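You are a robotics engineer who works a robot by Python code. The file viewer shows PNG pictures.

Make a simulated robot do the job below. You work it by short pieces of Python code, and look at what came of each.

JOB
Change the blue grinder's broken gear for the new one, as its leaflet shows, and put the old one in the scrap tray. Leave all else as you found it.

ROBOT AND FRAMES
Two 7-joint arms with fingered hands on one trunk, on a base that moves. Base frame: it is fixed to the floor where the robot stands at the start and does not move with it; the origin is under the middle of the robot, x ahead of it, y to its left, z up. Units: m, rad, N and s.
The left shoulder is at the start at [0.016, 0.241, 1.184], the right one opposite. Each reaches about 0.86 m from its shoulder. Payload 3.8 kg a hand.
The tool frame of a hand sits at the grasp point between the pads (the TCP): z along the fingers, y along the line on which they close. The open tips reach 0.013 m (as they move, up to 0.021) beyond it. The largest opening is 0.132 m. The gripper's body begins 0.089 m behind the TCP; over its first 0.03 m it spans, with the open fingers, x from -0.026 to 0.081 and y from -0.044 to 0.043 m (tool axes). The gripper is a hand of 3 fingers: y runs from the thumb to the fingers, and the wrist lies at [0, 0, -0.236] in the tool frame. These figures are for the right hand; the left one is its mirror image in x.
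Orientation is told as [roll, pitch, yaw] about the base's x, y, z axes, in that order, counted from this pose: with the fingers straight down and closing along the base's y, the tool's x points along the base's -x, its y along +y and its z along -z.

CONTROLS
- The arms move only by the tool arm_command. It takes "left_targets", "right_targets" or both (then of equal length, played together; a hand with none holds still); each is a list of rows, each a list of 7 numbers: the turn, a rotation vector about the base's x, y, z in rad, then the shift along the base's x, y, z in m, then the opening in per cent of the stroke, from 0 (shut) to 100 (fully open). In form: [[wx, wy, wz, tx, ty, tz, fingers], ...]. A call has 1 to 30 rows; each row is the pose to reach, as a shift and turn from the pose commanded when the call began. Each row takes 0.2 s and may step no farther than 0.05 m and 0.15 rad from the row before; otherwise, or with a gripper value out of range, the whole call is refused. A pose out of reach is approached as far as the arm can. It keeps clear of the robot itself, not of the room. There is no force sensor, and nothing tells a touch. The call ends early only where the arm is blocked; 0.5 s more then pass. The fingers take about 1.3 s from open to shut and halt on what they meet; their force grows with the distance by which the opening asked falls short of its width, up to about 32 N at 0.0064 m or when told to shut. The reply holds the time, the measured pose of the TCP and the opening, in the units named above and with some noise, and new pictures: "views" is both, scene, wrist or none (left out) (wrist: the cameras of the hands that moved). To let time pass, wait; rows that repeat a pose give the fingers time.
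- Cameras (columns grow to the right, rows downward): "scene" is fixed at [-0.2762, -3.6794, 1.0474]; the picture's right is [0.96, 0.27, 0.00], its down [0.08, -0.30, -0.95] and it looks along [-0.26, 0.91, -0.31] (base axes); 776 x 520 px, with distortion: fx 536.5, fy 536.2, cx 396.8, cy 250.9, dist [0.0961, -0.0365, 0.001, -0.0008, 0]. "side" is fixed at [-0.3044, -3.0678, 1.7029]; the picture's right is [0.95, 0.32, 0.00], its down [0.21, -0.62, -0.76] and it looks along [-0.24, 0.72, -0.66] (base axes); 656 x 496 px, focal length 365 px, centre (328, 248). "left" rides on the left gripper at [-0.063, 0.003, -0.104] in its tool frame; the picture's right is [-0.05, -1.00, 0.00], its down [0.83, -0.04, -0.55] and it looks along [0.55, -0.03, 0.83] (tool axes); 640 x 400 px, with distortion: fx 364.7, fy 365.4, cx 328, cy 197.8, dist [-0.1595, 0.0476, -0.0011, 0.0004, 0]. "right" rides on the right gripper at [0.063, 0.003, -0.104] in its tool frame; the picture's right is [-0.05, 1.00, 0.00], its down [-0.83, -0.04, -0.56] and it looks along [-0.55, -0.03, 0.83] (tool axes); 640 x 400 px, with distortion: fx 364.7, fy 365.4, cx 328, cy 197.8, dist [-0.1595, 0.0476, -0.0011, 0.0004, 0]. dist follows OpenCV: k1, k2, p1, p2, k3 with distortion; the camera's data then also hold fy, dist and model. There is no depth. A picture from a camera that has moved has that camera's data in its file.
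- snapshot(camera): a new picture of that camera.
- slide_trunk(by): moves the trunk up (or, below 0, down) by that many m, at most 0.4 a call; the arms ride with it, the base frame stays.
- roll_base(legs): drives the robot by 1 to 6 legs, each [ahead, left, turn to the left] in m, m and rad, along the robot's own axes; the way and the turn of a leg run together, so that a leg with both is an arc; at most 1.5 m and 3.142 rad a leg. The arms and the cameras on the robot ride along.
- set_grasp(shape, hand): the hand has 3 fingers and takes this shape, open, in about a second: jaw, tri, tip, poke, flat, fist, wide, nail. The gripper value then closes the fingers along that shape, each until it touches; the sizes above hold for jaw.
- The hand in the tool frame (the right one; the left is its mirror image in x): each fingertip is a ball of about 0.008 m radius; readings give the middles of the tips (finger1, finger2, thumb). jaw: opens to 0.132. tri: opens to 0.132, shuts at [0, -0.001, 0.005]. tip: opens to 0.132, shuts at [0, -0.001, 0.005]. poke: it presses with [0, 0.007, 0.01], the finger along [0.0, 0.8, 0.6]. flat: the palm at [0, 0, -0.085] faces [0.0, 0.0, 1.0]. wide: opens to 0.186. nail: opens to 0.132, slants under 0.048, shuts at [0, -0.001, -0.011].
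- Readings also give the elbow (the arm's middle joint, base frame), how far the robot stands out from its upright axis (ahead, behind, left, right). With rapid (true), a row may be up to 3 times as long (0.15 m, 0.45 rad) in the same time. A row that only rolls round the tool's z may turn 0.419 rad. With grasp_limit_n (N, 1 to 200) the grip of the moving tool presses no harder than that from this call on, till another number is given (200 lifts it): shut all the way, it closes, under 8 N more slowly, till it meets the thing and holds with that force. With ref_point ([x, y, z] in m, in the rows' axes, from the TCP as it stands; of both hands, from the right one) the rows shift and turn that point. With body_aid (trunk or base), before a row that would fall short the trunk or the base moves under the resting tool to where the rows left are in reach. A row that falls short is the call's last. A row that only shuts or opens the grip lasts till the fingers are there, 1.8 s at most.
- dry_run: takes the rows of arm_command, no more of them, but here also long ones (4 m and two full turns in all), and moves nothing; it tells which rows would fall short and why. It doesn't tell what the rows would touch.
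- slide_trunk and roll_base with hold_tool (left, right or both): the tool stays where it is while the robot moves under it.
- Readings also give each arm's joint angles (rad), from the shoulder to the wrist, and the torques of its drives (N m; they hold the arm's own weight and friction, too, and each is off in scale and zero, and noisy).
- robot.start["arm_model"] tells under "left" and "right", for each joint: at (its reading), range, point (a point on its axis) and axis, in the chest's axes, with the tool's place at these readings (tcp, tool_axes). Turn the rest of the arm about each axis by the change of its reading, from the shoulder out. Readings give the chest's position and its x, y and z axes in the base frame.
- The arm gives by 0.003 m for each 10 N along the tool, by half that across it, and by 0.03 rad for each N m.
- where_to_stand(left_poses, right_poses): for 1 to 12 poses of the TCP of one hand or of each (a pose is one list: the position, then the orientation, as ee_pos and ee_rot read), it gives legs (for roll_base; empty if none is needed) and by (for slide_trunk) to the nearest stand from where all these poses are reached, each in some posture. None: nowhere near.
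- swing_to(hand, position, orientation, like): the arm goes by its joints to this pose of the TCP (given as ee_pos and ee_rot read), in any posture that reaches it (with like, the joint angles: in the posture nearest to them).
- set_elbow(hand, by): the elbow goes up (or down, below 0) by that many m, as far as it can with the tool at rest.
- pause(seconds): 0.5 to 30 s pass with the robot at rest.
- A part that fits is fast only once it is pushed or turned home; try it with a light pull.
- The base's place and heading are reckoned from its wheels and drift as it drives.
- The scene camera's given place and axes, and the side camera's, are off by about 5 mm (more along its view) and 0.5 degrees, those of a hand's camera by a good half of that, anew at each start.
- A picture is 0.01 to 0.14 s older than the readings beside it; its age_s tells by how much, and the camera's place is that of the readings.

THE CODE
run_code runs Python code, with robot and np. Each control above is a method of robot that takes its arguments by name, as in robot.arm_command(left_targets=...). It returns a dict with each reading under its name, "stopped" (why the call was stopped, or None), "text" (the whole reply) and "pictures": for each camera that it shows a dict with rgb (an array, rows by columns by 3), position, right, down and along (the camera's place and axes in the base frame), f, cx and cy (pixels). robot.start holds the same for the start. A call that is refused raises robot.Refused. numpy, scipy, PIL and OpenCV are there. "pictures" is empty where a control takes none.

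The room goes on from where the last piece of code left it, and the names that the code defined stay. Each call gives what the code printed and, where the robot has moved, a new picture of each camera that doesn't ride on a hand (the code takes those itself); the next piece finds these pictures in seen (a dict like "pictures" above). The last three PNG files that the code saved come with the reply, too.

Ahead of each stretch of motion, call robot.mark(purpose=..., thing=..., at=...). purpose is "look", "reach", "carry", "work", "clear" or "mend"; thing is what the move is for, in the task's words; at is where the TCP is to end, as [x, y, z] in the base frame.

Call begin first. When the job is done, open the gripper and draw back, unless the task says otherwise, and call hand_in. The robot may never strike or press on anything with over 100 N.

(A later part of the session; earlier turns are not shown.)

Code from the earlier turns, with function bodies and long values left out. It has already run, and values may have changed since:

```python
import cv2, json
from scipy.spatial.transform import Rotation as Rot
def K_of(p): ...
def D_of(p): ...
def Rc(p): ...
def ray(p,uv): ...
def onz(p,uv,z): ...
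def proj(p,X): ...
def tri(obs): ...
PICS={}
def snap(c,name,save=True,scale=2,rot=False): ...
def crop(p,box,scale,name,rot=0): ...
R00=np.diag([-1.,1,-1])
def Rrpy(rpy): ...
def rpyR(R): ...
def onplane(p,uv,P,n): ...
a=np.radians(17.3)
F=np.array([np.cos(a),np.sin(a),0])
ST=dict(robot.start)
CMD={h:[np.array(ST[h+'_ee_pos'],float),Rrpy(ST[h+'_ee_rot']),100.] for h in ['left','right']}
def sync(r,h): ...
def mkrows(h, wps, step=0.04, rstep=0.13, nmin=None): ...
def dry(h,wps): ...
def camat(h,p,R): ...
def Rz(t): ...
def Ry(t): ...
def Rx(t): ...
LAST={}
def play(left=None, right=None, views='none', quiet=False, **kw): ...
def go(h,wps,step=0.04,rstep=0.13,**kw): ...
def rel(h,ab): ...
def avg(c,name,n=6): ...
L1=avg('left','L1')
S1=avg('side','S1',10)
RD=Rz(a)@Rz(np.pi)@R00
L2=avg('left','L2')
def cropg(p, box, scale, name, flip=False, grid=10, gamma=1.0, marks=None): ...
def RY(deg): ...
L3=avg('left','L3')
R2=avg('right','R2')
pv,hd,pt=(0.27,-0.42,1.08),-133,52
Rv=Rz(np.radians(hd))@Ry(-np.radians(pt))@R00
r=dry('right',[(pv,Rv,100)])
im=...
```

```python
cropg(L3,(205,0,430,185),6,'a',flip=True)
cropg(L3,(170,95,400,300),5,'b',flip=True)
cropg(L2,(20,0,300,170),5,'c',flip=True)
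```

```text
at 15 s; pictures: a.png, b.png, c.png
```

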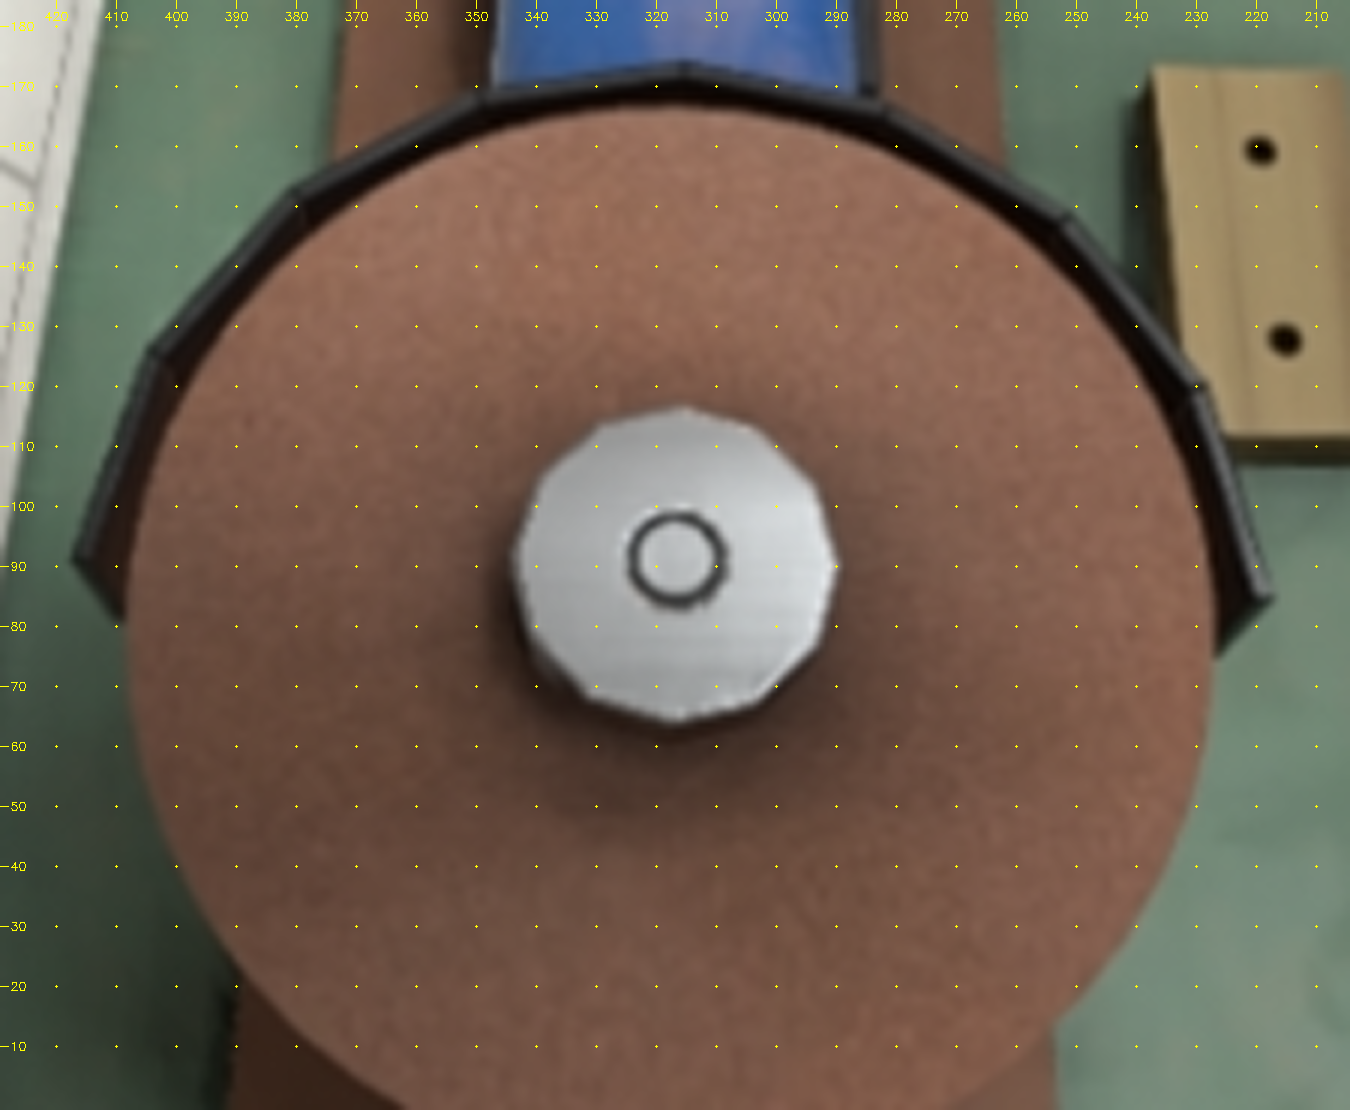

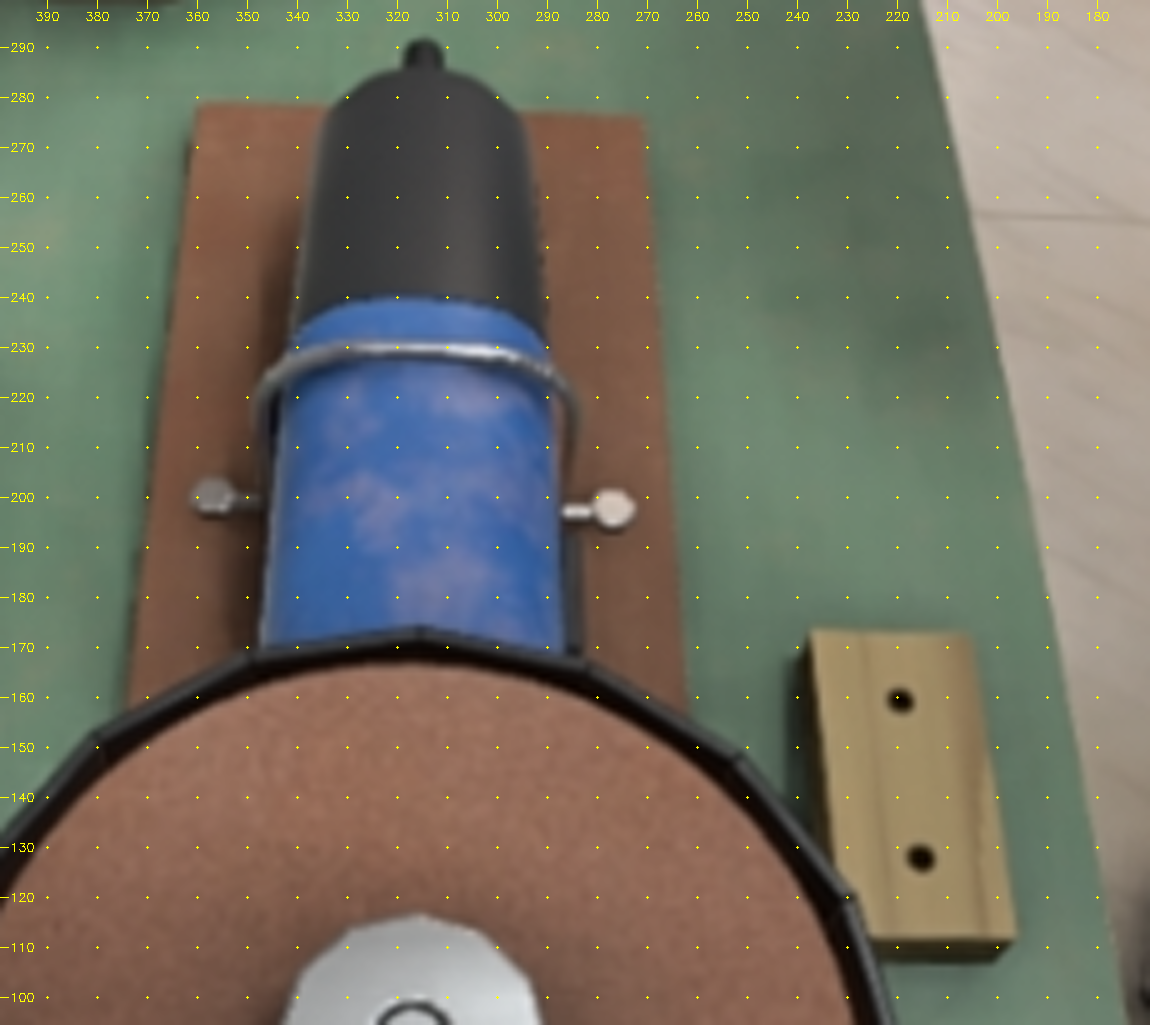

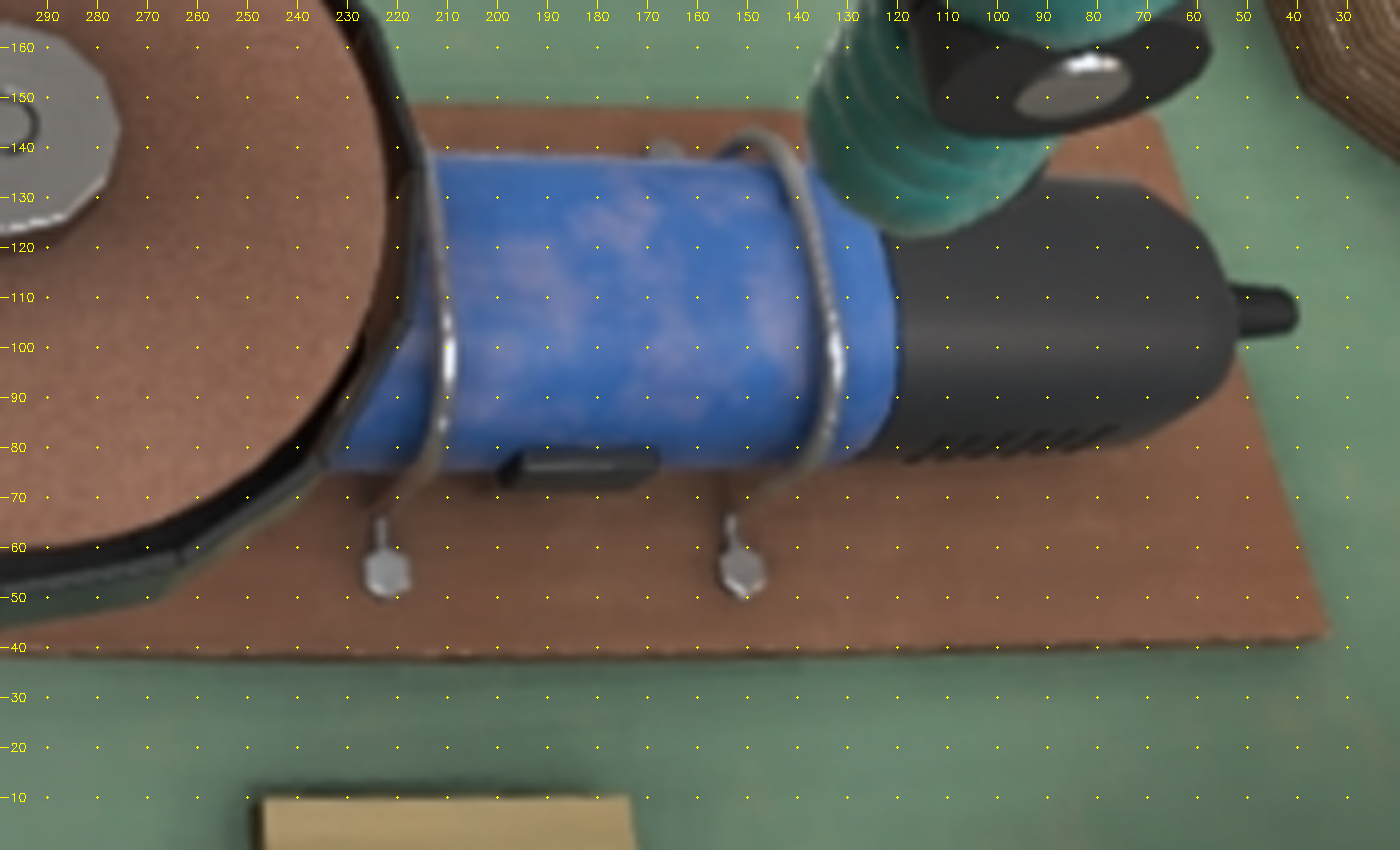

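```python
from scipy.optimize import least_squares
OBS={'spindle':{'L2':(298.3,144.5),'L0':(509.3,-2.5),'L3':(316.4,91.2)},
'g1':{'L2':(301,51.5),'L0':(506.5,113.5),'L3':(218.5,84.7)},'g2':{'L2':(263,58),'L0':(547,96),'L3':(229.5,119.5)},'g3':{'L2':(234,77),'L0':(584,64.5),'L3':(252,147.7)},'g4':{'L2':(217.5,104.5),'L0':(612.5,19.5),'L3':(282.3,166.3)},
'g5':{'L2':(216,135),'L3':(315.3,173)},
'g9':{'L2':(299,207.3),'L1':(322.5,73.5),'L3':(416,91.7)},'g8':{'L2':(269.5,202),'L1':(288,66.3),'L3':(403.8,125.7)},'g7':{'L2':(243.5,187),'L1':(257.5,47),'L3':(379.8,152.3)},'g6':{'L2':(225,164.5),'L1':(232.3,16),'L3':(349,168.5)},
'boardFL':{'L2':(362.5,42),'L0':(393,75.5)},
'boardFR':{'L2':(33.5,42.8),'L3':(270.5,276)},'boardBR':{'L2':(68.5,146),'L3':(360.2,279),'L1':(639.5-1196/2,399.5-775/2)},
'nutfar':{'L2':(298.5,165),'L1':(325,13.5),'L3':(343.7,91.5)},'nutnear':{'L2':(298,122.3),'L0':(512,31.5),'L3':(289.5,90.3)},'nutR':{'L2':(275.2,143.7),'L3':(315.5,116.6)},'nutL':{'L2':(321.3,144.7),'L3':(317,64)},
'blockBR':{'L2':(173.6,10),'L0':(601,63.3),'L3':(237.5,173.5)},'blockFR':{'L0':(596.5,102),'L3':(205,172.7)},
'holeR':{'L0':(581,87.3),'L3':(219.2,159.3)},
'boltFR':{'L2':(150.9,55.7),'L3':(276.6,197.8)},
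'leafBL':{'L2':(639.5-386/2.4,399.5-497/2.4),'L1':(639.5-234/2,399.5-657/2)},
'leafBR':{'L3':(639.5-567/2.4,399.5-405/2.4),'L1':(639.5-1012/2,399.5-695/2)},
}
def corr(p,m,e=None):
    q=dict(p); R=Rc(p); U,_,Vt=np.linalg.svd(R); R=U@Vt
    pos=p['position']+R@m[:3]; R2=R@Rot.from_rotvec(m[3:6]).as_matrix()
    if e is not None:
        pos=pos+e[:3]; R2=Rot.from_rotvec(e[3:]).as_matrix()@R2
    q['position']=pos; q['right'],q['down'],q['along']=R2.T; return q
MOUNT={'L':np.zeros(6),'R':np.zeros(6)}
def BA(OBS,sp=0.0005,sr=0.002,verbose=True,extra=None):
    names=sorted({n for o in OBS.values() for n in o}); pts=list(OBS)
    X0=[tri([(PICS[n],uv) for n,uv in OBS[k].items()])[0] for k in pts]
    x0=np.concatenate([MOUNT['L'],MOUNT['R'],np.zeros(6*len(names)),np.ravel(X0)])
    def unpack(x):
        M={'L':x[:6],'R':x[6:12]}; E=x[12:12+6*len(names)].reshape(-1,6); X=x[12+6*len(names):].reshape(-1,3)
        return M,E,X,{n:corr(PICS[n],M[n[0]],E[i]) for i,n in enumerate(names)}
    idx={n:[i for i,k in enumerate(pts) if n in OBS[k]] for n in names}
    uvs={n:np.array([OBS[pts[i]][n] for i in idx[n]],float) for n in names}
    def f(x):
        M,E,X,P=unpack(x); r=[]
        for n in names: r.append(((proj(P[n],X[idx[n]])-uvs[n])/0.4).ravel())
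        for m in M.values(): r+= [m[:3]/0.003,m[3:]/0.005]
        r+=[(E[:,:3]/sp).ravel(),(E[:,3:]/sr).ravel()]
        if extra: r.append(extra(M,dict(zip(pts,X)),P))
        return np.concatenate(r)
    s=least_squares(f,x0,x_scale=0.001,loss='soft_l1',f_scale=2)
    M,E,X,P=unpack(s.x); cov=np.linalg.pinv(s.jac.T@s.jac); sd=np.sqrt(np.diag(cov))
    if verbose:
        print('mount L',M['L'],'sd',sd[:6]); print('mount R',M['R'],'sd',sd[6:12])
        for i,n in enumerate(names): print(n,'rms',np.round(np.sqrt(np.mean((proj(P[n],X[idx[n]])-uvs[n])**2)),2),E[i])
        for i,k in enumerate(pts):
            if not k.startswith('_'): print(k,X[i],sd[12+6*len(names)+3*i:][:3])
    return M,dict(zip(pts,X)),P
M,X,P=BA(OBS)
```

```text
mount L [ 0.0015 -0.0033 -0.0049 -0.0033  0.0006  0.0005] sd [0.0005 0.0016 0.0022 0.0022 0.0028 0.0033]
mount R [ 0.  0.  0. -0. -0.  0.] sd [0.003 0.003 0.003 0.005 0.005 0.005]
L0 rms 0.28 [-0.      0.0001  0.0006 -0.0004  0.0003 -0.0004]
L1 rms 0.28 [ 0.     -0.0004 -0.0006  0.001   0.0011  0.0009]
L2 rms 0.38 [-0.0001  0.0004  0.0003 -0.0011 -0.0015 -0.0001]
L3 rms 0.22 [ 0.0001 -0.0001 -0.0002  0.      0.0004  0.    ]
spindle [0.4692 0.3637 0.8397] [0.0005 0.0006 0.0032]
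g1 [0.4043 0.3423 0.8288] [0.0006 0.0007 0.0033]
g2 [0.4175 0.3185 0.8278] [0.0006 0.0008 0.0033]
g3 [0.4386 0.3014 0.8274] [0.0006 0.0009 0.0033]
g4 [0.4647 0.2936 0.8267] [0.0007 0.001  0.0033]
g5 [0.4908 0.2976 0.8272] [0.0009 0.001  0.0034]
g9 [0.5357 0.3843 0.8282] [0.0011 0.0006 0.0035]
g8 [0.5392 0.3577 0.8278] [0.0011 0.0007 0.0035]
g7 [0.5312 0.332  0.8285] [0.0011 0.0008 0.0034]
g6 [0.5143 0.3106 0.8282] [0.0009 0.0009 0.0034]
boardFL [0.396  0.3965 0.7298] [0.0007 0.0006 0.0042]
boardFR [0.4998 0.0778 0.7363] [0.0019 0.0037 0.0049]
boardBR [0.6159 0.1092 0.7307] [0.0029 0.0036 0.0052]
nutfar [0.4869 0.3691 0.8392] [0.0006 0.0005 0.0033]
nutnear [0.4527 0.3574 0.8383] [0.0005 0.0006 0.0032]
nutR [0.475  0.3462 0.8399] [0.0006 0.0007 0.0033]
nutL [0.464  0.3804 0.839 ] [0.0005 0.0005 0.0033]
blockBR [0.4254 0.2175 0.7361] [0.001  0.0019 0.0042]
blockFR [0.3901 0.2026 0.7311] [0.0017 0.0041 0.0064]
holeR [0.4027 0.227  0.7348] [0.0014 0.0035 0.0061]
boltFR [0.4745 0.203  0.7387] [0.0012 0.0021 0.0044]
leafBL [0.5062 0.6025 0.7285] [0.0031 0.0057 0.0085]
leafBR [0.6356 0.2015 0.7266] [0.0029 0.0026 0.0054]
at 15 s; pictures: none, as the robot has not moved
```

```python
MOUNT['L']=M['L']
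NOM={'L':dict(position=np.array([-0.063,0.003,-0.104])),'R':dict(position=np.array([0.063,0.003,-0.104]))}
# nominal mount from start readings
def nominal(h):
    p=PICS['L0' if h=='left' else 'R0']; Rt=Rrpy(ST[h+'_ee_rot']); t=np.array(ST[h+'_ee_pos'])
    q=dict(p); q['position']=Rt.T@(p['position']-t)
    for k in ['right','down','along']: q[k]=Rt.T@p[k]
    return q
NL=nominal('left');NR=nominal('right'); print(NL['position'],Rc(NL).T,NR['position'],Rc(NR).T)
def ballsil(p,c,r,n=40):
    d=np.array(c)-p['position']; D=np.linalg.norm(d); d=d/D
    u=np.cross(d,[0.3,0.5,0.8]);u/=np.linalg.norm(u);v=np.cross(d,u)
    t=np.linspace(0,2*np.pi,n,endpoint=False); rr=r*np.sqrt(1-(r/D)**2)
    return proj(p,np.array(c)-d*r*r/D+rr*(np.outer(np.cos(t),u)+np.outer(np.sin(t),v)))
tips=[[-0.0125,0.074,0.005],[0.0125,0.074,0.005],[0,-0.075,0.004]]
m0=[np.vstack([ballsil(NL,c,0.008) for c in tips]),np.vstack([ballsil(corr(NL,MOUNT['L']),c,0.008) for c in tips])]
cropg(L1,(70,105,190,235),8,'a',flip=True,marks=m0,gamma=0.7)
cropg(L1,(470,150,590,260),8,'b',flip=True,marks=m0,gamma=0.7)
```

```text
[-0.0618  0.0044 -0.1049] [[-0.0521 -0.9986  0.0016]
 [ 0.8308 -0.0443 -0.5549]
 [ 0.5541 -0.0276  0.8319]] [ 0.0617  0.0041 -0.1034] [[-0.0523  0.9986  0.0016]
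 [-0.8307 -0.0427 -0.5551]
 [-0.5542 -0.0303  0.8317]]
at 15 s; pictures: a.png, b.png
```

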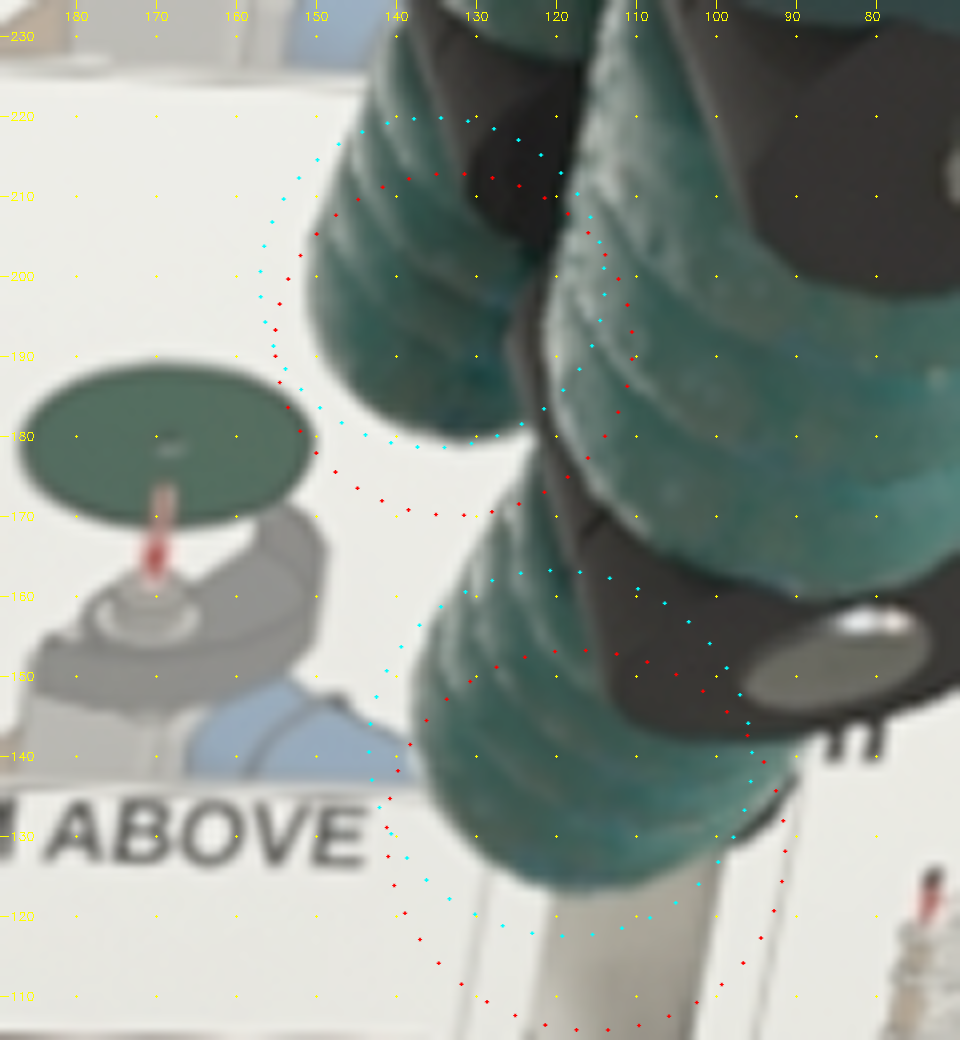

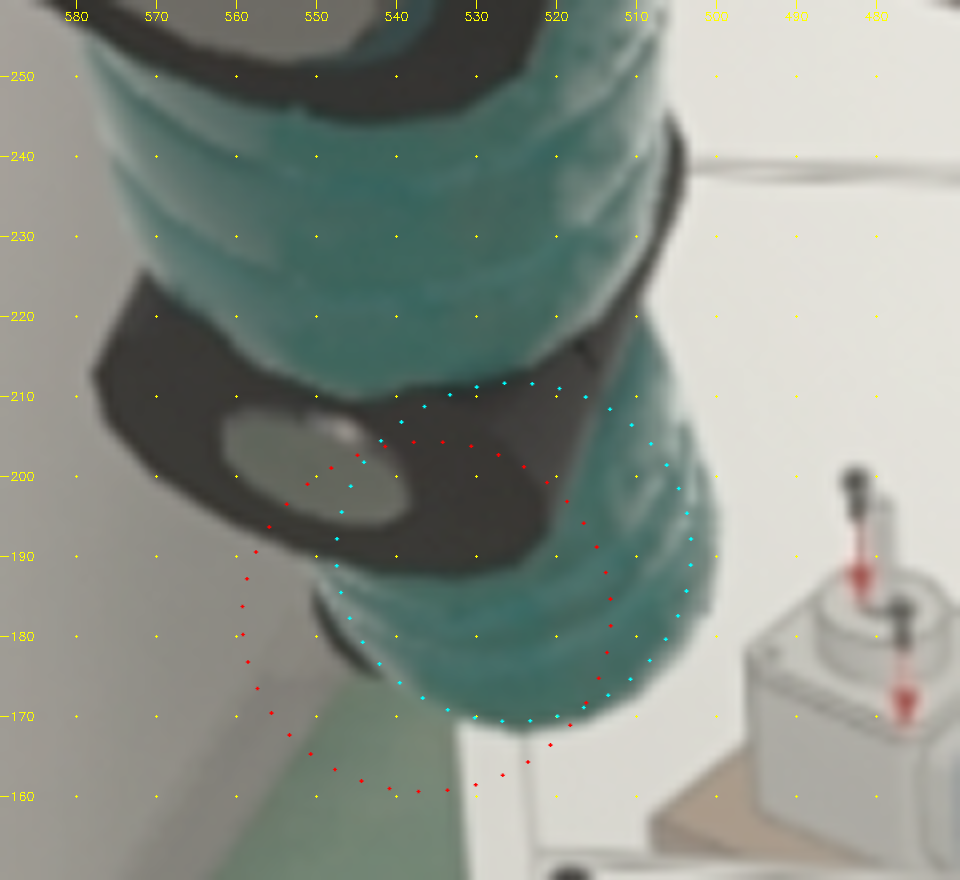

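```python
def implied(p,pos,rot):
    Rt=Rrpy(rot); return Rt.T@(p['position']-np.array(pos)), Rt.T@Rc(p)
for n,pos,rot in [('L0',ST['left_ee_pos'],ST['left_ee_rot']),('L1',[0.4835,0.3705,0.9912],[0.002,0.28,-2.836]),('L2',[0.4107,0.364,0.9917],[-0.002,0.001,-2.84]),('L3',[0.4738,0.3692,0.9697],[0.006,-0.005,1.868])]:
    t,R=implied(PICS[n],pos,rot); print(n,t,R.T.ravel())
for n,pos,rot in [('R0',ST['right_ee_pos'],ST['right_ee_rot']),('R2',[0.4036,-0.3589,1.0494],[0.001,-0.903,-1.574]),('R3',[0.2729,-0.4197,1.0797],[-0.005,-0.905,-2.315])]:
    t,R=implied(PICS[n],pos,rot); print(n,t,R.T.ravel())
print(LAST['text'])
```

```text
L0 [-0.0618  0.0044 -0.1049] [-0.0521 -0.9986  0.0016  0.8308 -0.0443 -0.5549  0.5541 -0.0276  0.8319]
L1 [-0.0615  0.0025 -0.1074] [-0.0517 -0.9986  0.0022  0.8302 -0.0442 -0.5556  0.555  -0.0269  0.8315]
L2 [-0.0638  0.0036 -0.1053] [-0.0538 -0.9986 -0.0011  0.8313 -0.0442 -0.5541  0.5532 -0.0308  0.8325]
L3 [-0.0647  0.0029 -0.1058] [-0.0515 -0.9987 -0.0017  0.8304 -0.0419 -0.5556  0.5547 -0.0301  0.8315]
R0 [ 0.0617  0.0041 -0.1034] [-0.0523  0.9986  0.0016 -0.8307 -0.0427 -0.5551 -0.5542 -0.0303  0.8317]
R2 [ 0.0628  0.002  -0.104 ] [-0.0526  0.9986 -0.0019 -0.83   -0.0448 -0.556  -0.5553 -0.0277  0.8311]
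R3 [ 0.0614  0.0032 -0.105 ] [-0.0529  0.9986  0.0017 -0.8307 -0.0432 -0.5551 -0.5541 -0.0308  0.8318]
time: 14.9
left_ee_pos: [0.4735, 0.3693, 0.9697]
left_ee_rot: [0.003, -0.004, 1.873]
left_width: 0.132
left_shape: jaw
left_fingertips: [[-0.0129, 0.0739, 0.0053], [0.0122, 0.074, 0.0052], [-0.0004, -0.075, 0.0043]]
left_joint angles: [1.038, 1.223, -0.679, 1.613, -1.686, 1.763, 0.859]
left_joint torques: [12.2, 10.27, 8.68, 1.0, 0.03, 0.08, -0.17]
left_elbow: [0.2115, 0.4989, 1.1512]
right_ee_pos: [0.2729, -0.4197, 1.0797]
right_ee_rot: [-0.005, -0.905, -2.315]
right_width: 0.1319
right_shape: jaw
right_fingertips: [[0.0125, 0.0735, 0.0042], [-0.0122, 0.0739, 0.0045], [0.0001, -0.0751, 0.0038]]
right_joint angles: [2.197, 1.356, -2.192, 2.019, 1.936, -1.991, 1.576]
right_joint torques: [11.04, -1.95, 4.29, -1.61, -0.11, -0.77, 0.01]
right_elbow: [0.1968, -0.4648, 1.3584]
right joints allow a turn about the tool's z of: [1.396, -4.538]
trunk travel left (down, up): [-0.482, 0.0]
robot x, y, heading: [0.0011, 0.0014, -0.001]
stands out: [0.558, 0.28, 0.573, 0.543]
chest position: [-0.0178, 0.0008, 1.1821]
chest axes: [[0.9922, 0.0001, -0.1248], [0.0, 1.0, 0.0001], [0.1248, -0.0001, 0.9922]]
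at 15 s; pictures: none, as the robot has not moved
```

```python
q=snap('left','L3b',False)
print(q['position']-L3['position'], Rot.from_matrix(Rc(q)@Rc(L3).T).as_rotvec())
for n,pos,R in [('L1',[0.484,0.371,0.99],Rz(a)@Ry(-np.radians(16))@Rz(np.pi)@R00),('L2',[0.41,0.365,0.99],RD),('L3',[0.475,0.37,0.97],RY(107)),('L3b',[0.475,0.37,0.97],RY(107))]:
    t,Rr=implied(PICS[n],pos,rpyR(R)); print(n,t,Rr.T.ravel())
d=cv2.phaseCorrelate(L3['rgb'][30:300,200:440,0].astype(np.float32),q['rgb'][30:300,200:440,0].astype(np.float32)); print(d)
print(proj(q,X['spindle'])-proj(L3,X['spindle']))
```

```text
[ 0.0005 -0.0004 -0.001 ] [-0.0017 -0.0006  0.0058]
L1 [-0.0619  0.0029 -0.1087] [-0.0552 -0.9984  0.0032  0.8297 -0.0477 -0.5562  0.5555 -0.0281  0.8311]
L2 [-0.0635  0.0049 -0.1069] [-0.0535 -0.9986 -0.003   0.8308 -0.0428 -0.555   0.5541 -0.0323  0.8319]
L3 [-0.0638  0.0037 -0.1058] [-0.052  -0.9986  0.004   0.8331 -0.0456 -0.5512  0.5506 -0.0253  0.8344]
L3b [-0.0632  0.0034 -0.1048] [-0.0577 -0.9983  0.0041  0.8319 -0.0504 -0.5527  0.5519 -0.0286  0.8334]
((0.02592719669510757, 0.1114739933667579), 0.9687203628634229)
[[-1.1293 -1.1494]]
at 15 s; pictures: none, as the robot has not moved
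```

```python
def ortho(R):
    U,_,Vt=np.linalg.svd(R); return U@Vt
Rn=ortho(np.array([[-0.0524,-0.9986,0.0005],[0.8305,-0.0437,-0.5553],[0.5546,-0.0292,0.8316]]).T)
NOMT={'L':(np.array([-0.063,0.003,-0.1043]),Rn)}
Mx=np.diag([-1.,1,1]); Rr_=Mx@Rn; Rr_[:,0]*=-1
NOMT['R']=(np.array([0.063,0.003,-0.1043]),Rr_); print(Rr_.T)
def setpose(p,pos,R):
    q=dict(p); q['position']=np.array(pos,float); q['right'],q['down'],q['along']=np.array(R).T; return q
def fuse(name,toolposes,usepic=True):
    p=PICS[name]; t,Rm=NOMT[name[0]]
    if 'raw' not in p: p['raw']=(np.array(p['position']),ortho(Rc(p)))
    L=list(toolposes)
    if usepic:
        Rt=p['raw'][1]@Rm.T; L.append((p['raw'][0]-Rt@t,Rt))
    pos=np.mean([l[0] for l in L],0); R=Rot.from_matrix([l[1] for l in L]).mean().as_matrix()
    q=setpose(p,pos+R@t,R@Rm); q['tool']=(pos,R); PICS[name]=q; return q
A_=np.array
fuse('L0',[(A_(ST['left_ee_pos']),Rrpy(ST['left_ee_rot']))])
fuse('R0',[(A_(ST['right_ee_pos']),Rrpy(ST['right_ee_rot']))])
fuse('L1',[(A_([0.4835,0.3705,0.9912]),Rrpy([0.002,0.28,-2.836])),(A_([0.484,0.371,0.99]),Rz(a)@Ry(-np.radians(16))@Rz(np.pi)@R00)])
fuse('L2',[(A_([0.4107,0.364,0.9917]),Rrpy([-0.002,0.001,-2.84])),(A_([0.41,0.365,0.99]),RD)])
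fuse('L3',[(A_([0.4738,0.3692,0.9697]),Rrpy([0.006,-0.005,1.868])),(A_([0.4735,0.3693,0.9697]),Rrpy([0.003,-0.004,1.873])),(A_([0.475,0.37,0.97]),RY(107)),fuse('L3b',[])['tool']])
def toolcam(h,M=None):
    return corr(setpose(PICS[h+'0'],*NOMT[h]),(M or MOUNT)[h])
SIL={'f1':([-0.0129,0.0739,0.0053],[(137.8,145),(136.8,137.5),(133.5,131),(128,126),(122,123.5),(116,122.6),(110,123.4),(104,125.7)]),
'f2':([0.0122,0.074,0.0052],[(151,200),(150.3,193),(147,186),(142,181.7),(137,179.6),(131,178.9),(126,179.7)]),
'th':([-0.0004,-0.075,0.0043],[(500,193),(500.5,186),(504,178.5),(510,172.3),(517,169),(524,168),(531,168.9),(538,172)])}
def silres(M,verbose=False):
    tc=toolcam('L',M); out=[]; ds={}
    for k,(c,uv) in SIL.items():
        ds[k]=np.array([np.linalg.norm(np.cross(np.array(c)-o,d)) for o,d in [ray(tc,u) for u in uv]])
    rf=np.mean(np.r_[ds['f1'],ds['f2']]); rt=ds['th'].mean()
    if verbose: print({k:np.round(v*1000,2) for k,v in ds.items()})
    return np.r_[(ds['f1']-rf)/0.0005,(ds['f2']-rf)/0.0005,(ds['th']-rt)/0.0005,(rf-0.0078)/0.0005,(rt-0.0083)/0.0005]
M,X,P=BA(OBS,sp=0.0005,sr=0.002,extra=lambda M,X,P:silres(M)); silres(M,True);
MOUNT['L']=M['L']; print(toolcam('L')['position'])
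```

```text
[[-0.0525  0.9986 -0.0002]
 [-0.8305 -0.0438 -0.5553]
 [-0.5546 -0.0289  0.8316]]
mount L [ 0.0015 -0.0025 -0.0045 -0.002  -0.0023  0.0022] sd [0.0004 0.0004 0.0005 0.0022 0.0023 0.0024]
mount R [-0.  0.  0. -0. -0. -0.] sd [0.003 0.003 0.003 0.005 0.005 0.005]
L0 rms 0.26 [ 0.     -0.0002  0.0005 -0.0011 -0.     -0.0001]
L1 rms 0.26 [ 0.0001 -0.0003 -0.0003  0.     -0.0004  0.001 ]
L2 rms 0.35 [-0.0001  0.0001  0.0001 -0.0004 -0.0001 -0.0002]
L3 rms 0.22 [-0.0001  0.0004 -0.0003  0.0012  0.0008 -0.0008]
spindle [0.469  0.3633 0.8406] [0.0005 0.0005 0.0016]
g1 [0.4045 0.3422 0.83  ] [0.0005 0.0006 0.0016]
g2 [0.4175 0.3187 0.8289] [0.0005 0.0007 0.0016]
g3 [0.4384 0.3016 0.8285] [0.0005 0.0008 0.0017]
g4 [0.4643 0.2938 0.8277] [0.0006 0.0008 0.0017]
g5 [0.4904 0.2976 0.828 ] [0.0008 0.0009 0.002 ]
g9 [0.5351 0.3835 0.8286] [0.0009 0.0005 0.0021]
g8 [0.5385 0.3571 0.8283] [0.001  0.0006 0.002 ]
g7 [0.5304 0.3316 0.8291] [0.0009 0.0007 0.002 ]
g6 [0.5137 0.3105 0.829 ] [0.0008 0.0007 0.0019]
boardFL [0.3965 0.3961 0.7311] [0.0006 0.0006 0.0029]
boardFR [0.4992 0.0776 0.736 ] [0.0016 0.0034 0.0039]
boardBR [0.6147 0.1094 0.7307] [0.0026 0.0032 0.0042]
nutfar [0.4866 0.3686 0.84  ] [0.0006 0.0005 0.0018]
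nutnear [0.4526 0.3571 0.8392] [0.0004 0.0005 0.0016]
nutR [0.4747 0.3459 0.8408] [0.0006 0.0006 0.0017]
nutL [0.4639 0.3799 0.84  ] [0.0005 0.0005 0.0017]
blockBR [0.4252 0.218  0.7373] [0.0008 0.0016 0.0029]
blockFR [0.3901 0.2036 0.7327] [0.0015 0.004  0.0056]
holeR [0.4027 0.2277 0.7362] [0.0012 0.0034 0.0053]
boltFR [0.4739 0.2033 0.7394] [0.001  0.0018 0.0032]
leafBL [0.507  0.6005 0.7285] [0.0029 0.0054 0.0075]
leafBR [0.6342 0.2015 0.7269] [0.0026 0.0023 0.0043]
{'f1': array([7.22, 6.93, 6.77, 6.61, 6.47, 6.46, 6.48, 6.69]), 'f2': array([6.83, 7.13, 7.66, 7.95, 8.12, 8.23, 8.26]), 'th': array([8.3 , 8.21, 8.11, 8.19, 8.25, 8.34, 8.49, 8.69])}
[-0.0677  0.0018 -0.1067]
at 15 s; pictures: none, as the robot has not moved
```

```python
from scipy.ndimage import map_coordinates, gaussian_filter
def cam(name): return corr(PICS[name],MOUNT[name[0]])
def circ(c,r,n=72,t0=0,t1=2*np.pi):
    t=np.linspace(t0,t1,n,endpoint=False); return np.array(c,float)+r*np.stack([np.cos(t),np.sin(t),0*t],1)
def edgepts(p,pts3,w=4,minmag=4,closed=True):
    uv=proj(p,pts3); tg=np.gradient(uv,axis=0); tg/=np.linalg.norm(tg,axis=1,keepdims=True); nr=np.stack([tg[:,1],-tg[:,0]],1)
    im=gaussian_filter(p['rgb'].astype(float),(0.6,0.6,0)); s=np.arange(-w,w+.01,0.25); out=[]
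    for u,n in zip(uv,nr):
        if not(w<u[0]<im.shape[1]-1-w and w<u[1]<im.shape[0]-1-w): continue
        xy=u+np.outer(s,n); pr=np.stack([map_coordinates(im[...,c],[xy[:,1],xy[:,0]],order=3,mode='nearest',prefilter=False) for c in range(3)],1)
        g=np.linalg.norm(np.gradient(pr,axis=0),axis=1)*4; i=np.argmax(g)
        if 0<i<len(s)-1 and g[i]>minmag:
            d=0.5*(g[i-1]-g[i+1])/(g[i-1]-2*g[i]+g[i+1]); out.append(u+n*(s[i]+d*0.25))
    return np.array(out).reshape(-1,2)
def fitcircle(views,c,r,fixz=False,fixr=False,w=4,it=3,arcs=None,pts=None,minmag=4):
    c=np.array(c,float)
    for k in range(it):
        E=pts or [edgepts(p,circ(c,r,72,*(arcs[i] if arcs and arcs[i] else (0,2*np.pi))),w=w if k==0 else min(w,2.5),minmag=minmag) for i,p in enumerate(views)]
        rays=[(p['position'],np.array([ray(p,u)[1] for u in e]).reshape(-1,3)) for p,e in zip(views,E)]
        def f(x):
            z=c[2] if fixz else x[2]; rr=r if fixr else x[3]; o_=[]
            for o,d in rays:
                Q=o+d*((z-o[2])/d[:,2])[:,None]; o_.append(np.linalg.norm(Q[:,:2]-x[:2],axis=1)-rr)
            return np.r_[np.concatenate(o_)*1000,(x[2]-c[2])*1e-3,(x[3]-r)*1e-3]
        s=least_squares(f,np.r_[c,r],loss='cauchy',f_scale=0.3,x_scale=0.001)
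        c=np.array([s.x[0],s.x[1],c[2] if fixz else s.x[2]]); r=r if fixr else s.x[3]
    return c,r,np.median(np.abs(s.fun)),E
c,r,e,E=fitcircle([P['L0'],P['L2'],P['L3'],P['L1']],[0.469,0.3633,0.828],0.0625,w=4); print(c,r,e,[len(x) for x in E])
for n in ['L0','L2','L3']:
    print(n,fitcircle([P[n]],c,r,fixz=True)[:3])
def zat(p,uv,xy):
    o,d=ray(p,uv); t=((np.array(xy[:2])-o[:2])@d[:2])/(d[:2]@d[:2]); return o+t*d
print('nut bottom',zat(P['L2'],(298,118.2),X['nutnear']), zat(P['L0'],(468.5,1),X['nutL']))
print('guard bottom',zat(P['L2'],(301,43.5),X['g1']-0.001*F))
cropg(L3,(205,0,430,185),4,'a',flip=True,marks=[proj(P['L3'],circ(c,r))])
```

```text
[0.4698 0.3629 0.8293] 0.062399576553337485 0.10055986575965847 [35, 72, 61, 31]
L0 (array([0.4699, 0.3631, 0.8293]), np.float64(0.06255494530330824), np.float64(0.09733889333005119))
L2 (array([0.4698, 0.363 , 0.8293]), np.float64(0.06235718057328805), np.float64(0.08963030062078894))
L3 (array([0.4698, 0.3628, 0.8293]), np.float64(0.06245227200550693), np.float64(0.057115988138928264))
nut bottom [0.4527 0.3566 0.8311] [0.4643 0.3798 0.8285]
guard bottom [0.4036 0.3412 0.8054]
at 15 s; pictures: a.png
```

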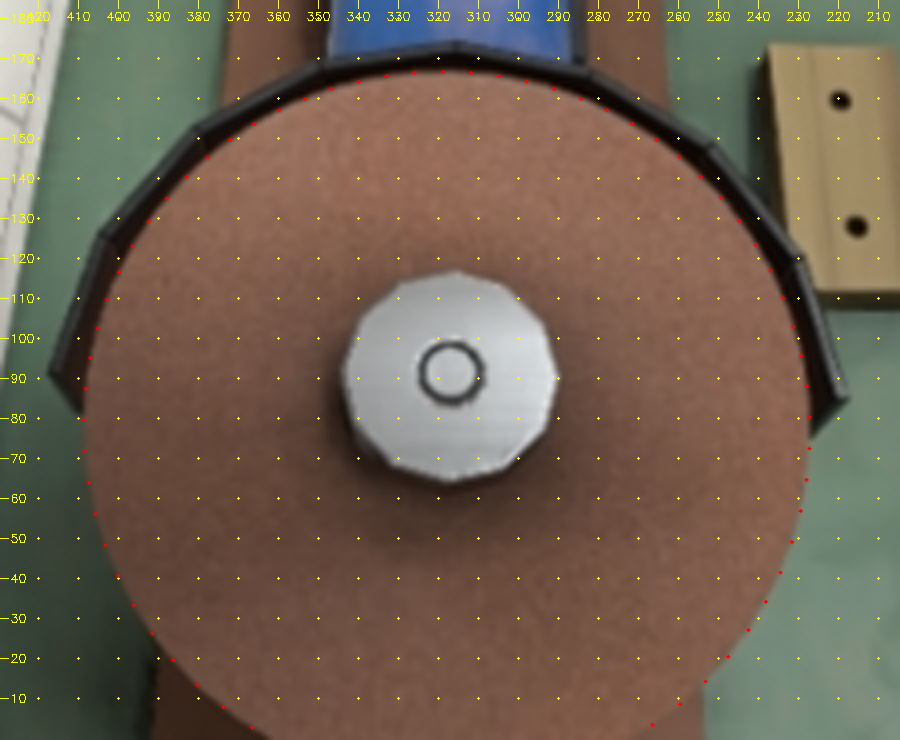

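```python
SP=np.array([0.4697,0.3631,0])
def at(xy,z): return np.array([xy[0],xy[1],z],float)
def look(h,name,n=5,cmd=True):
    avg(h,name,n); L=[(A_(LAST[h+'_ee_pos']),Rrpy(LAST[h+'_ee_rot']))]
    if cmd: L.append((CMD[h][0],CMD[h][1]))
    fuse(name,L); PICS[name]['tips']=LAST[h+'_fingertips']; return cam(name)
def show(p,name='a',s=2.0,flip=True,gamma=1):
    im=p['rgb'][::-1,::-1].copy() if flip else p['rgb']
    if gamma!=1: im=(255*(im/255.)**gamma).astype(np.uint8)
    crop(im,(0,0,640,400),s,name)
def resample(h,wps,n):
    # even spacing of n rows along the waypoints
    fine=mkrows(h,wps,step=0.002,rstep=0.006); idx=[int(round((i+1)*len(fine)/n))-1 for i in range(n)]
    return [fine[i] for i in idx]
def Rlook(hd,pt): return Rz(np.radians(hd))@Ry(-np.radians(pt))@R00
wl=[(at(SP,0.92),RY(10),70),(at(SP,0.872),RY(-87.5),42)]
wr=[((0.38,-0.25,1.03),Rlook(-50,30),100),((0.36,0.06,0.93),Rlook(68,30),100)]
r=robot.dry_run(left_targets=rel('left',resample('left',wl,26)),right_targets=rel('right',resample('right',wr,26)));print(r['text'])
if 'fall short' not in r['text']:
    robot.mark(purpose='reach',thing="grinder's nut",at=list(at(SP,0.843)))
    play(left=resample('left',wl,26),right=resample('right',wr,26))
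    print(LAST['left_fingertips'])
    p=look('left','L4'); show(p,'a'); q=look('right','R4'); show(q,'b')
```

```text
every row is in reach
left fingertips at the last pose, as now bent (base frame): [[0.544, 0.355, 0.868], [0.543, 0.379, 0.868], [0.395, 0.36, 0.869]]
right fingertips at the last pose, as now bent (base frame): [[0.29, 0.081, 0.919], [0.298, 0.1, 0.931], [0.432, 0.034, 0.926]]
left t 20.7 pos [0.469  0.3641 0.8715] rot [ 0.    -0.004 -1.526] err mm [-0.7  1.  -0.5] rerr [-0.004 -0.     0.001] w 0.055 
  q [0.979, 1.21, -0.892, 1.609, -1.728, 1.497, -2.522] 
  tau [11.67, 10.19, 8.77, 0.72, 0.11, -0.02, -0.16]
right t 20.7 pos [0.3626 0.0614 0.9278] rot [-0.003 -0.522  1.186] err mm [ 2.6  1.4 -2.2] rerr [-0.002 -0.002 -0.002] w 0.1319 
  q [2.046, 0.66, -1.984, 2.119, 1.089, -0.482, -0.564] 
  tau [14.37, 4.24, 5.0, -1.25, -0.17, 0.21, 0.1]
[[-0.012, 0.0357, 0.0057], [0.0114, 0.036, 0.0059], [0.0001, -0.0374, 0.0036]]
at 21 s; pictures: scene, side, a.png, b.png
```

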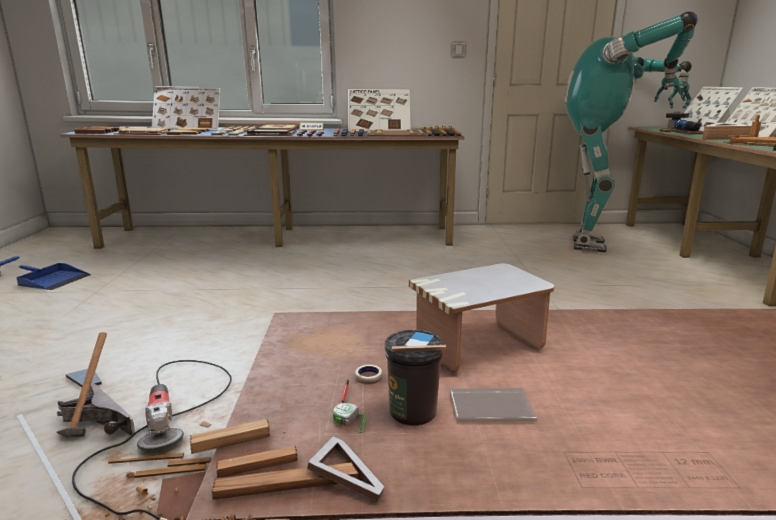

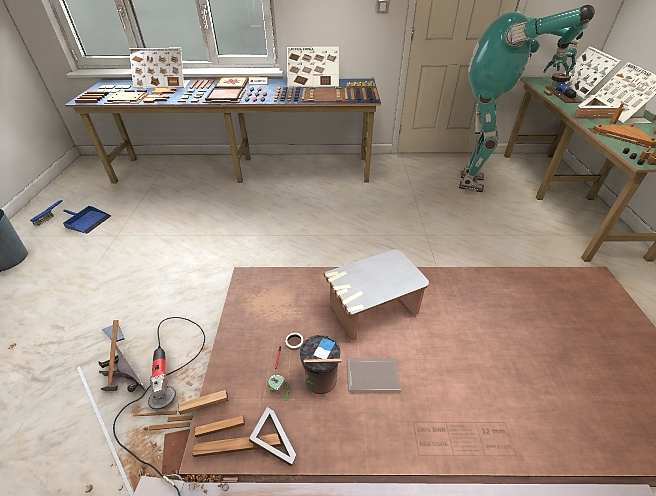

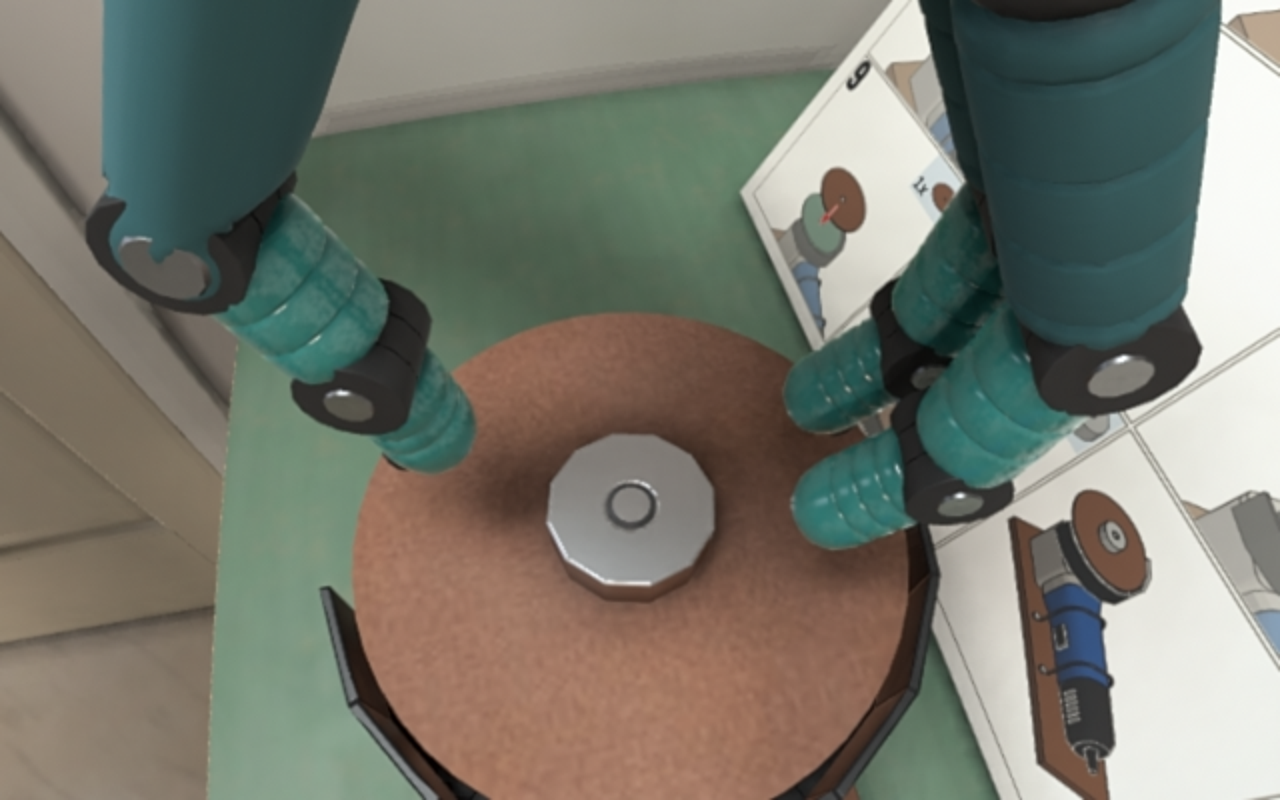

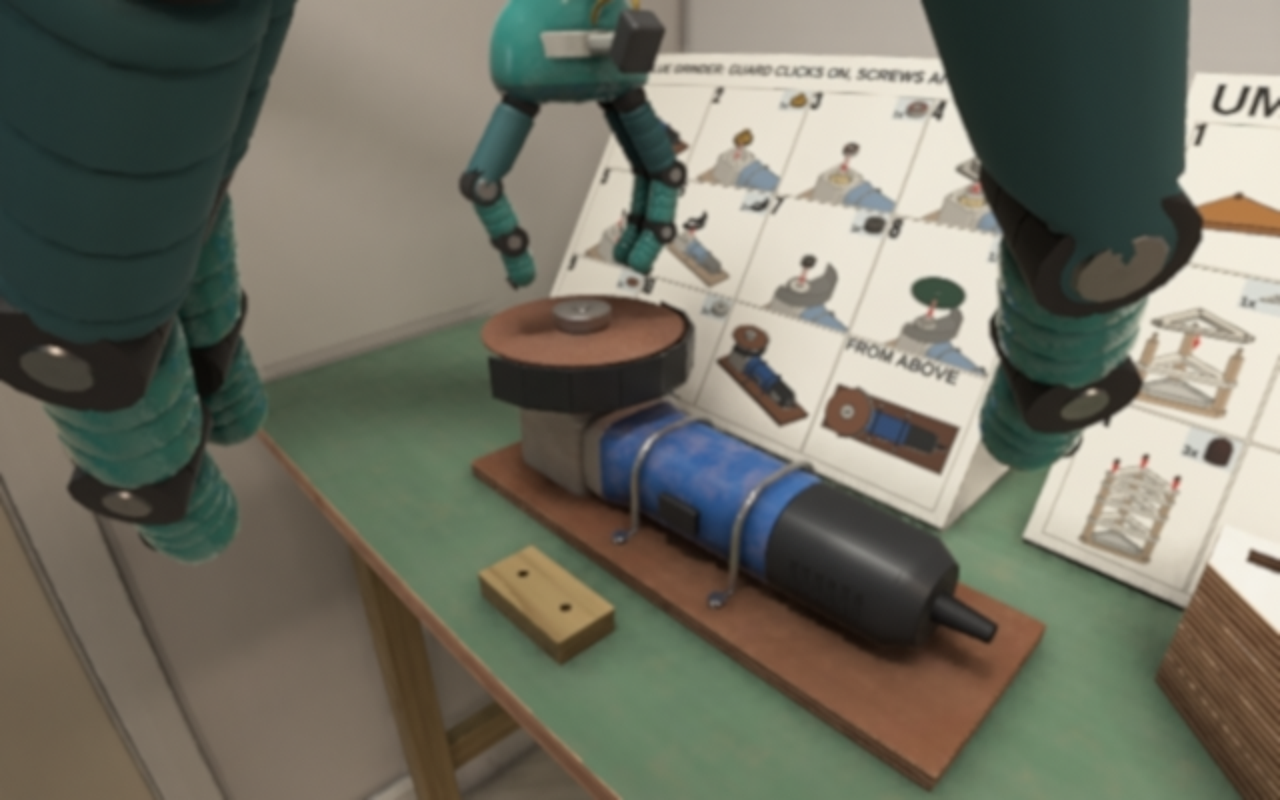

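```python
L4=cam('L4');R4=cam('R4')
pts=np.array(list(X.values()))
cropg(L4,(160,0,490,190),4.5,'a',flip=True,marks=[proj(L4,pts)])
cropg(R4,(100,0,420,270),4,'b',flip=True,marks=[proj(R4,pts)])
print({k:np.round(proj(L4,v)[0],1) for k,v in X.items()}); print({k:np.round(proj(R4,v)[0],1) for k,v in X.items()})
```

```text
{'spindle': array([324.8, 148.1]), 'g1': array([477.5, 107.8]), 'g2': array([462.5,  48.1]), 'g3': array([420.6,  -4.5]), 'g4': array([355.1, -35.8]), 'g5': array([283.4, -31.5]), 'g9': array([183.9, 164.5]), 'g8': array([170.4, 111.5]), 'g7': array([181.9,  54.4]), 'g6': array([220.6,   1.2]), 'boardFL': array([420.1, 131.7]), 'boardFR': array([   119.1, -14840.6]), 'boardBR': array([-2262.6, -6245. ]), 'nutfar': array([282.7, 155.3]), 'nutnear': array([365.5, 136.8]), 'nutR': array([314.5, 107.6]), 'nutL': array([333.1, 182.1]), 'blockBR': array([ 439.2, -189.5]), 'blockFR': array([ 515.4, -222.5]), 'holeR': array([ 475.4, -155.9]), 'boltFR': array([ 347.5, -256.7]), 'leafBL': array([269.5, 303.6]), 'leafBR': array([ -44.5, -377. ])}
{'spindle': array([349.6, 244.2]), 'g1': array([395.1, 220.8]), 'g2': array([377.8, 214.8]), 'g3': array([354.4, 212.4]), 'g4': array([329.5, 213.7]), 'g5': array([309.7, 219.5]), 'g9': array([309.4, 247.8]), 'g8': array([297.8, 242.3]), 'g7': array([293.5, 235.8]), 'g6': array([297. , 227.8]), 'boardFL': array([403.5, 166.5]), 'boardFR': array([174.2,  17.3]), 'boardBR': array([114.8,  86.1]), 'nutfar': array([338.2, 247.2]), 'nutnear': array([360.4, 239.5]), 'nutR': array([339.9, 241. ]), 'nutL': array([358.2, 246.9]), 'blockBR': array([331.5,  95.4]), 'blockFR': array([359.1,  71.2]), 'holeR': array([356. ,  93.8]), 'boltFR': array([281.5, 102.8]), 'leafBL': array([373.5, 227.8]), 'leafBR': array([168. , 135.7])}
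at 21 s; pictures: a.png, b.png
```

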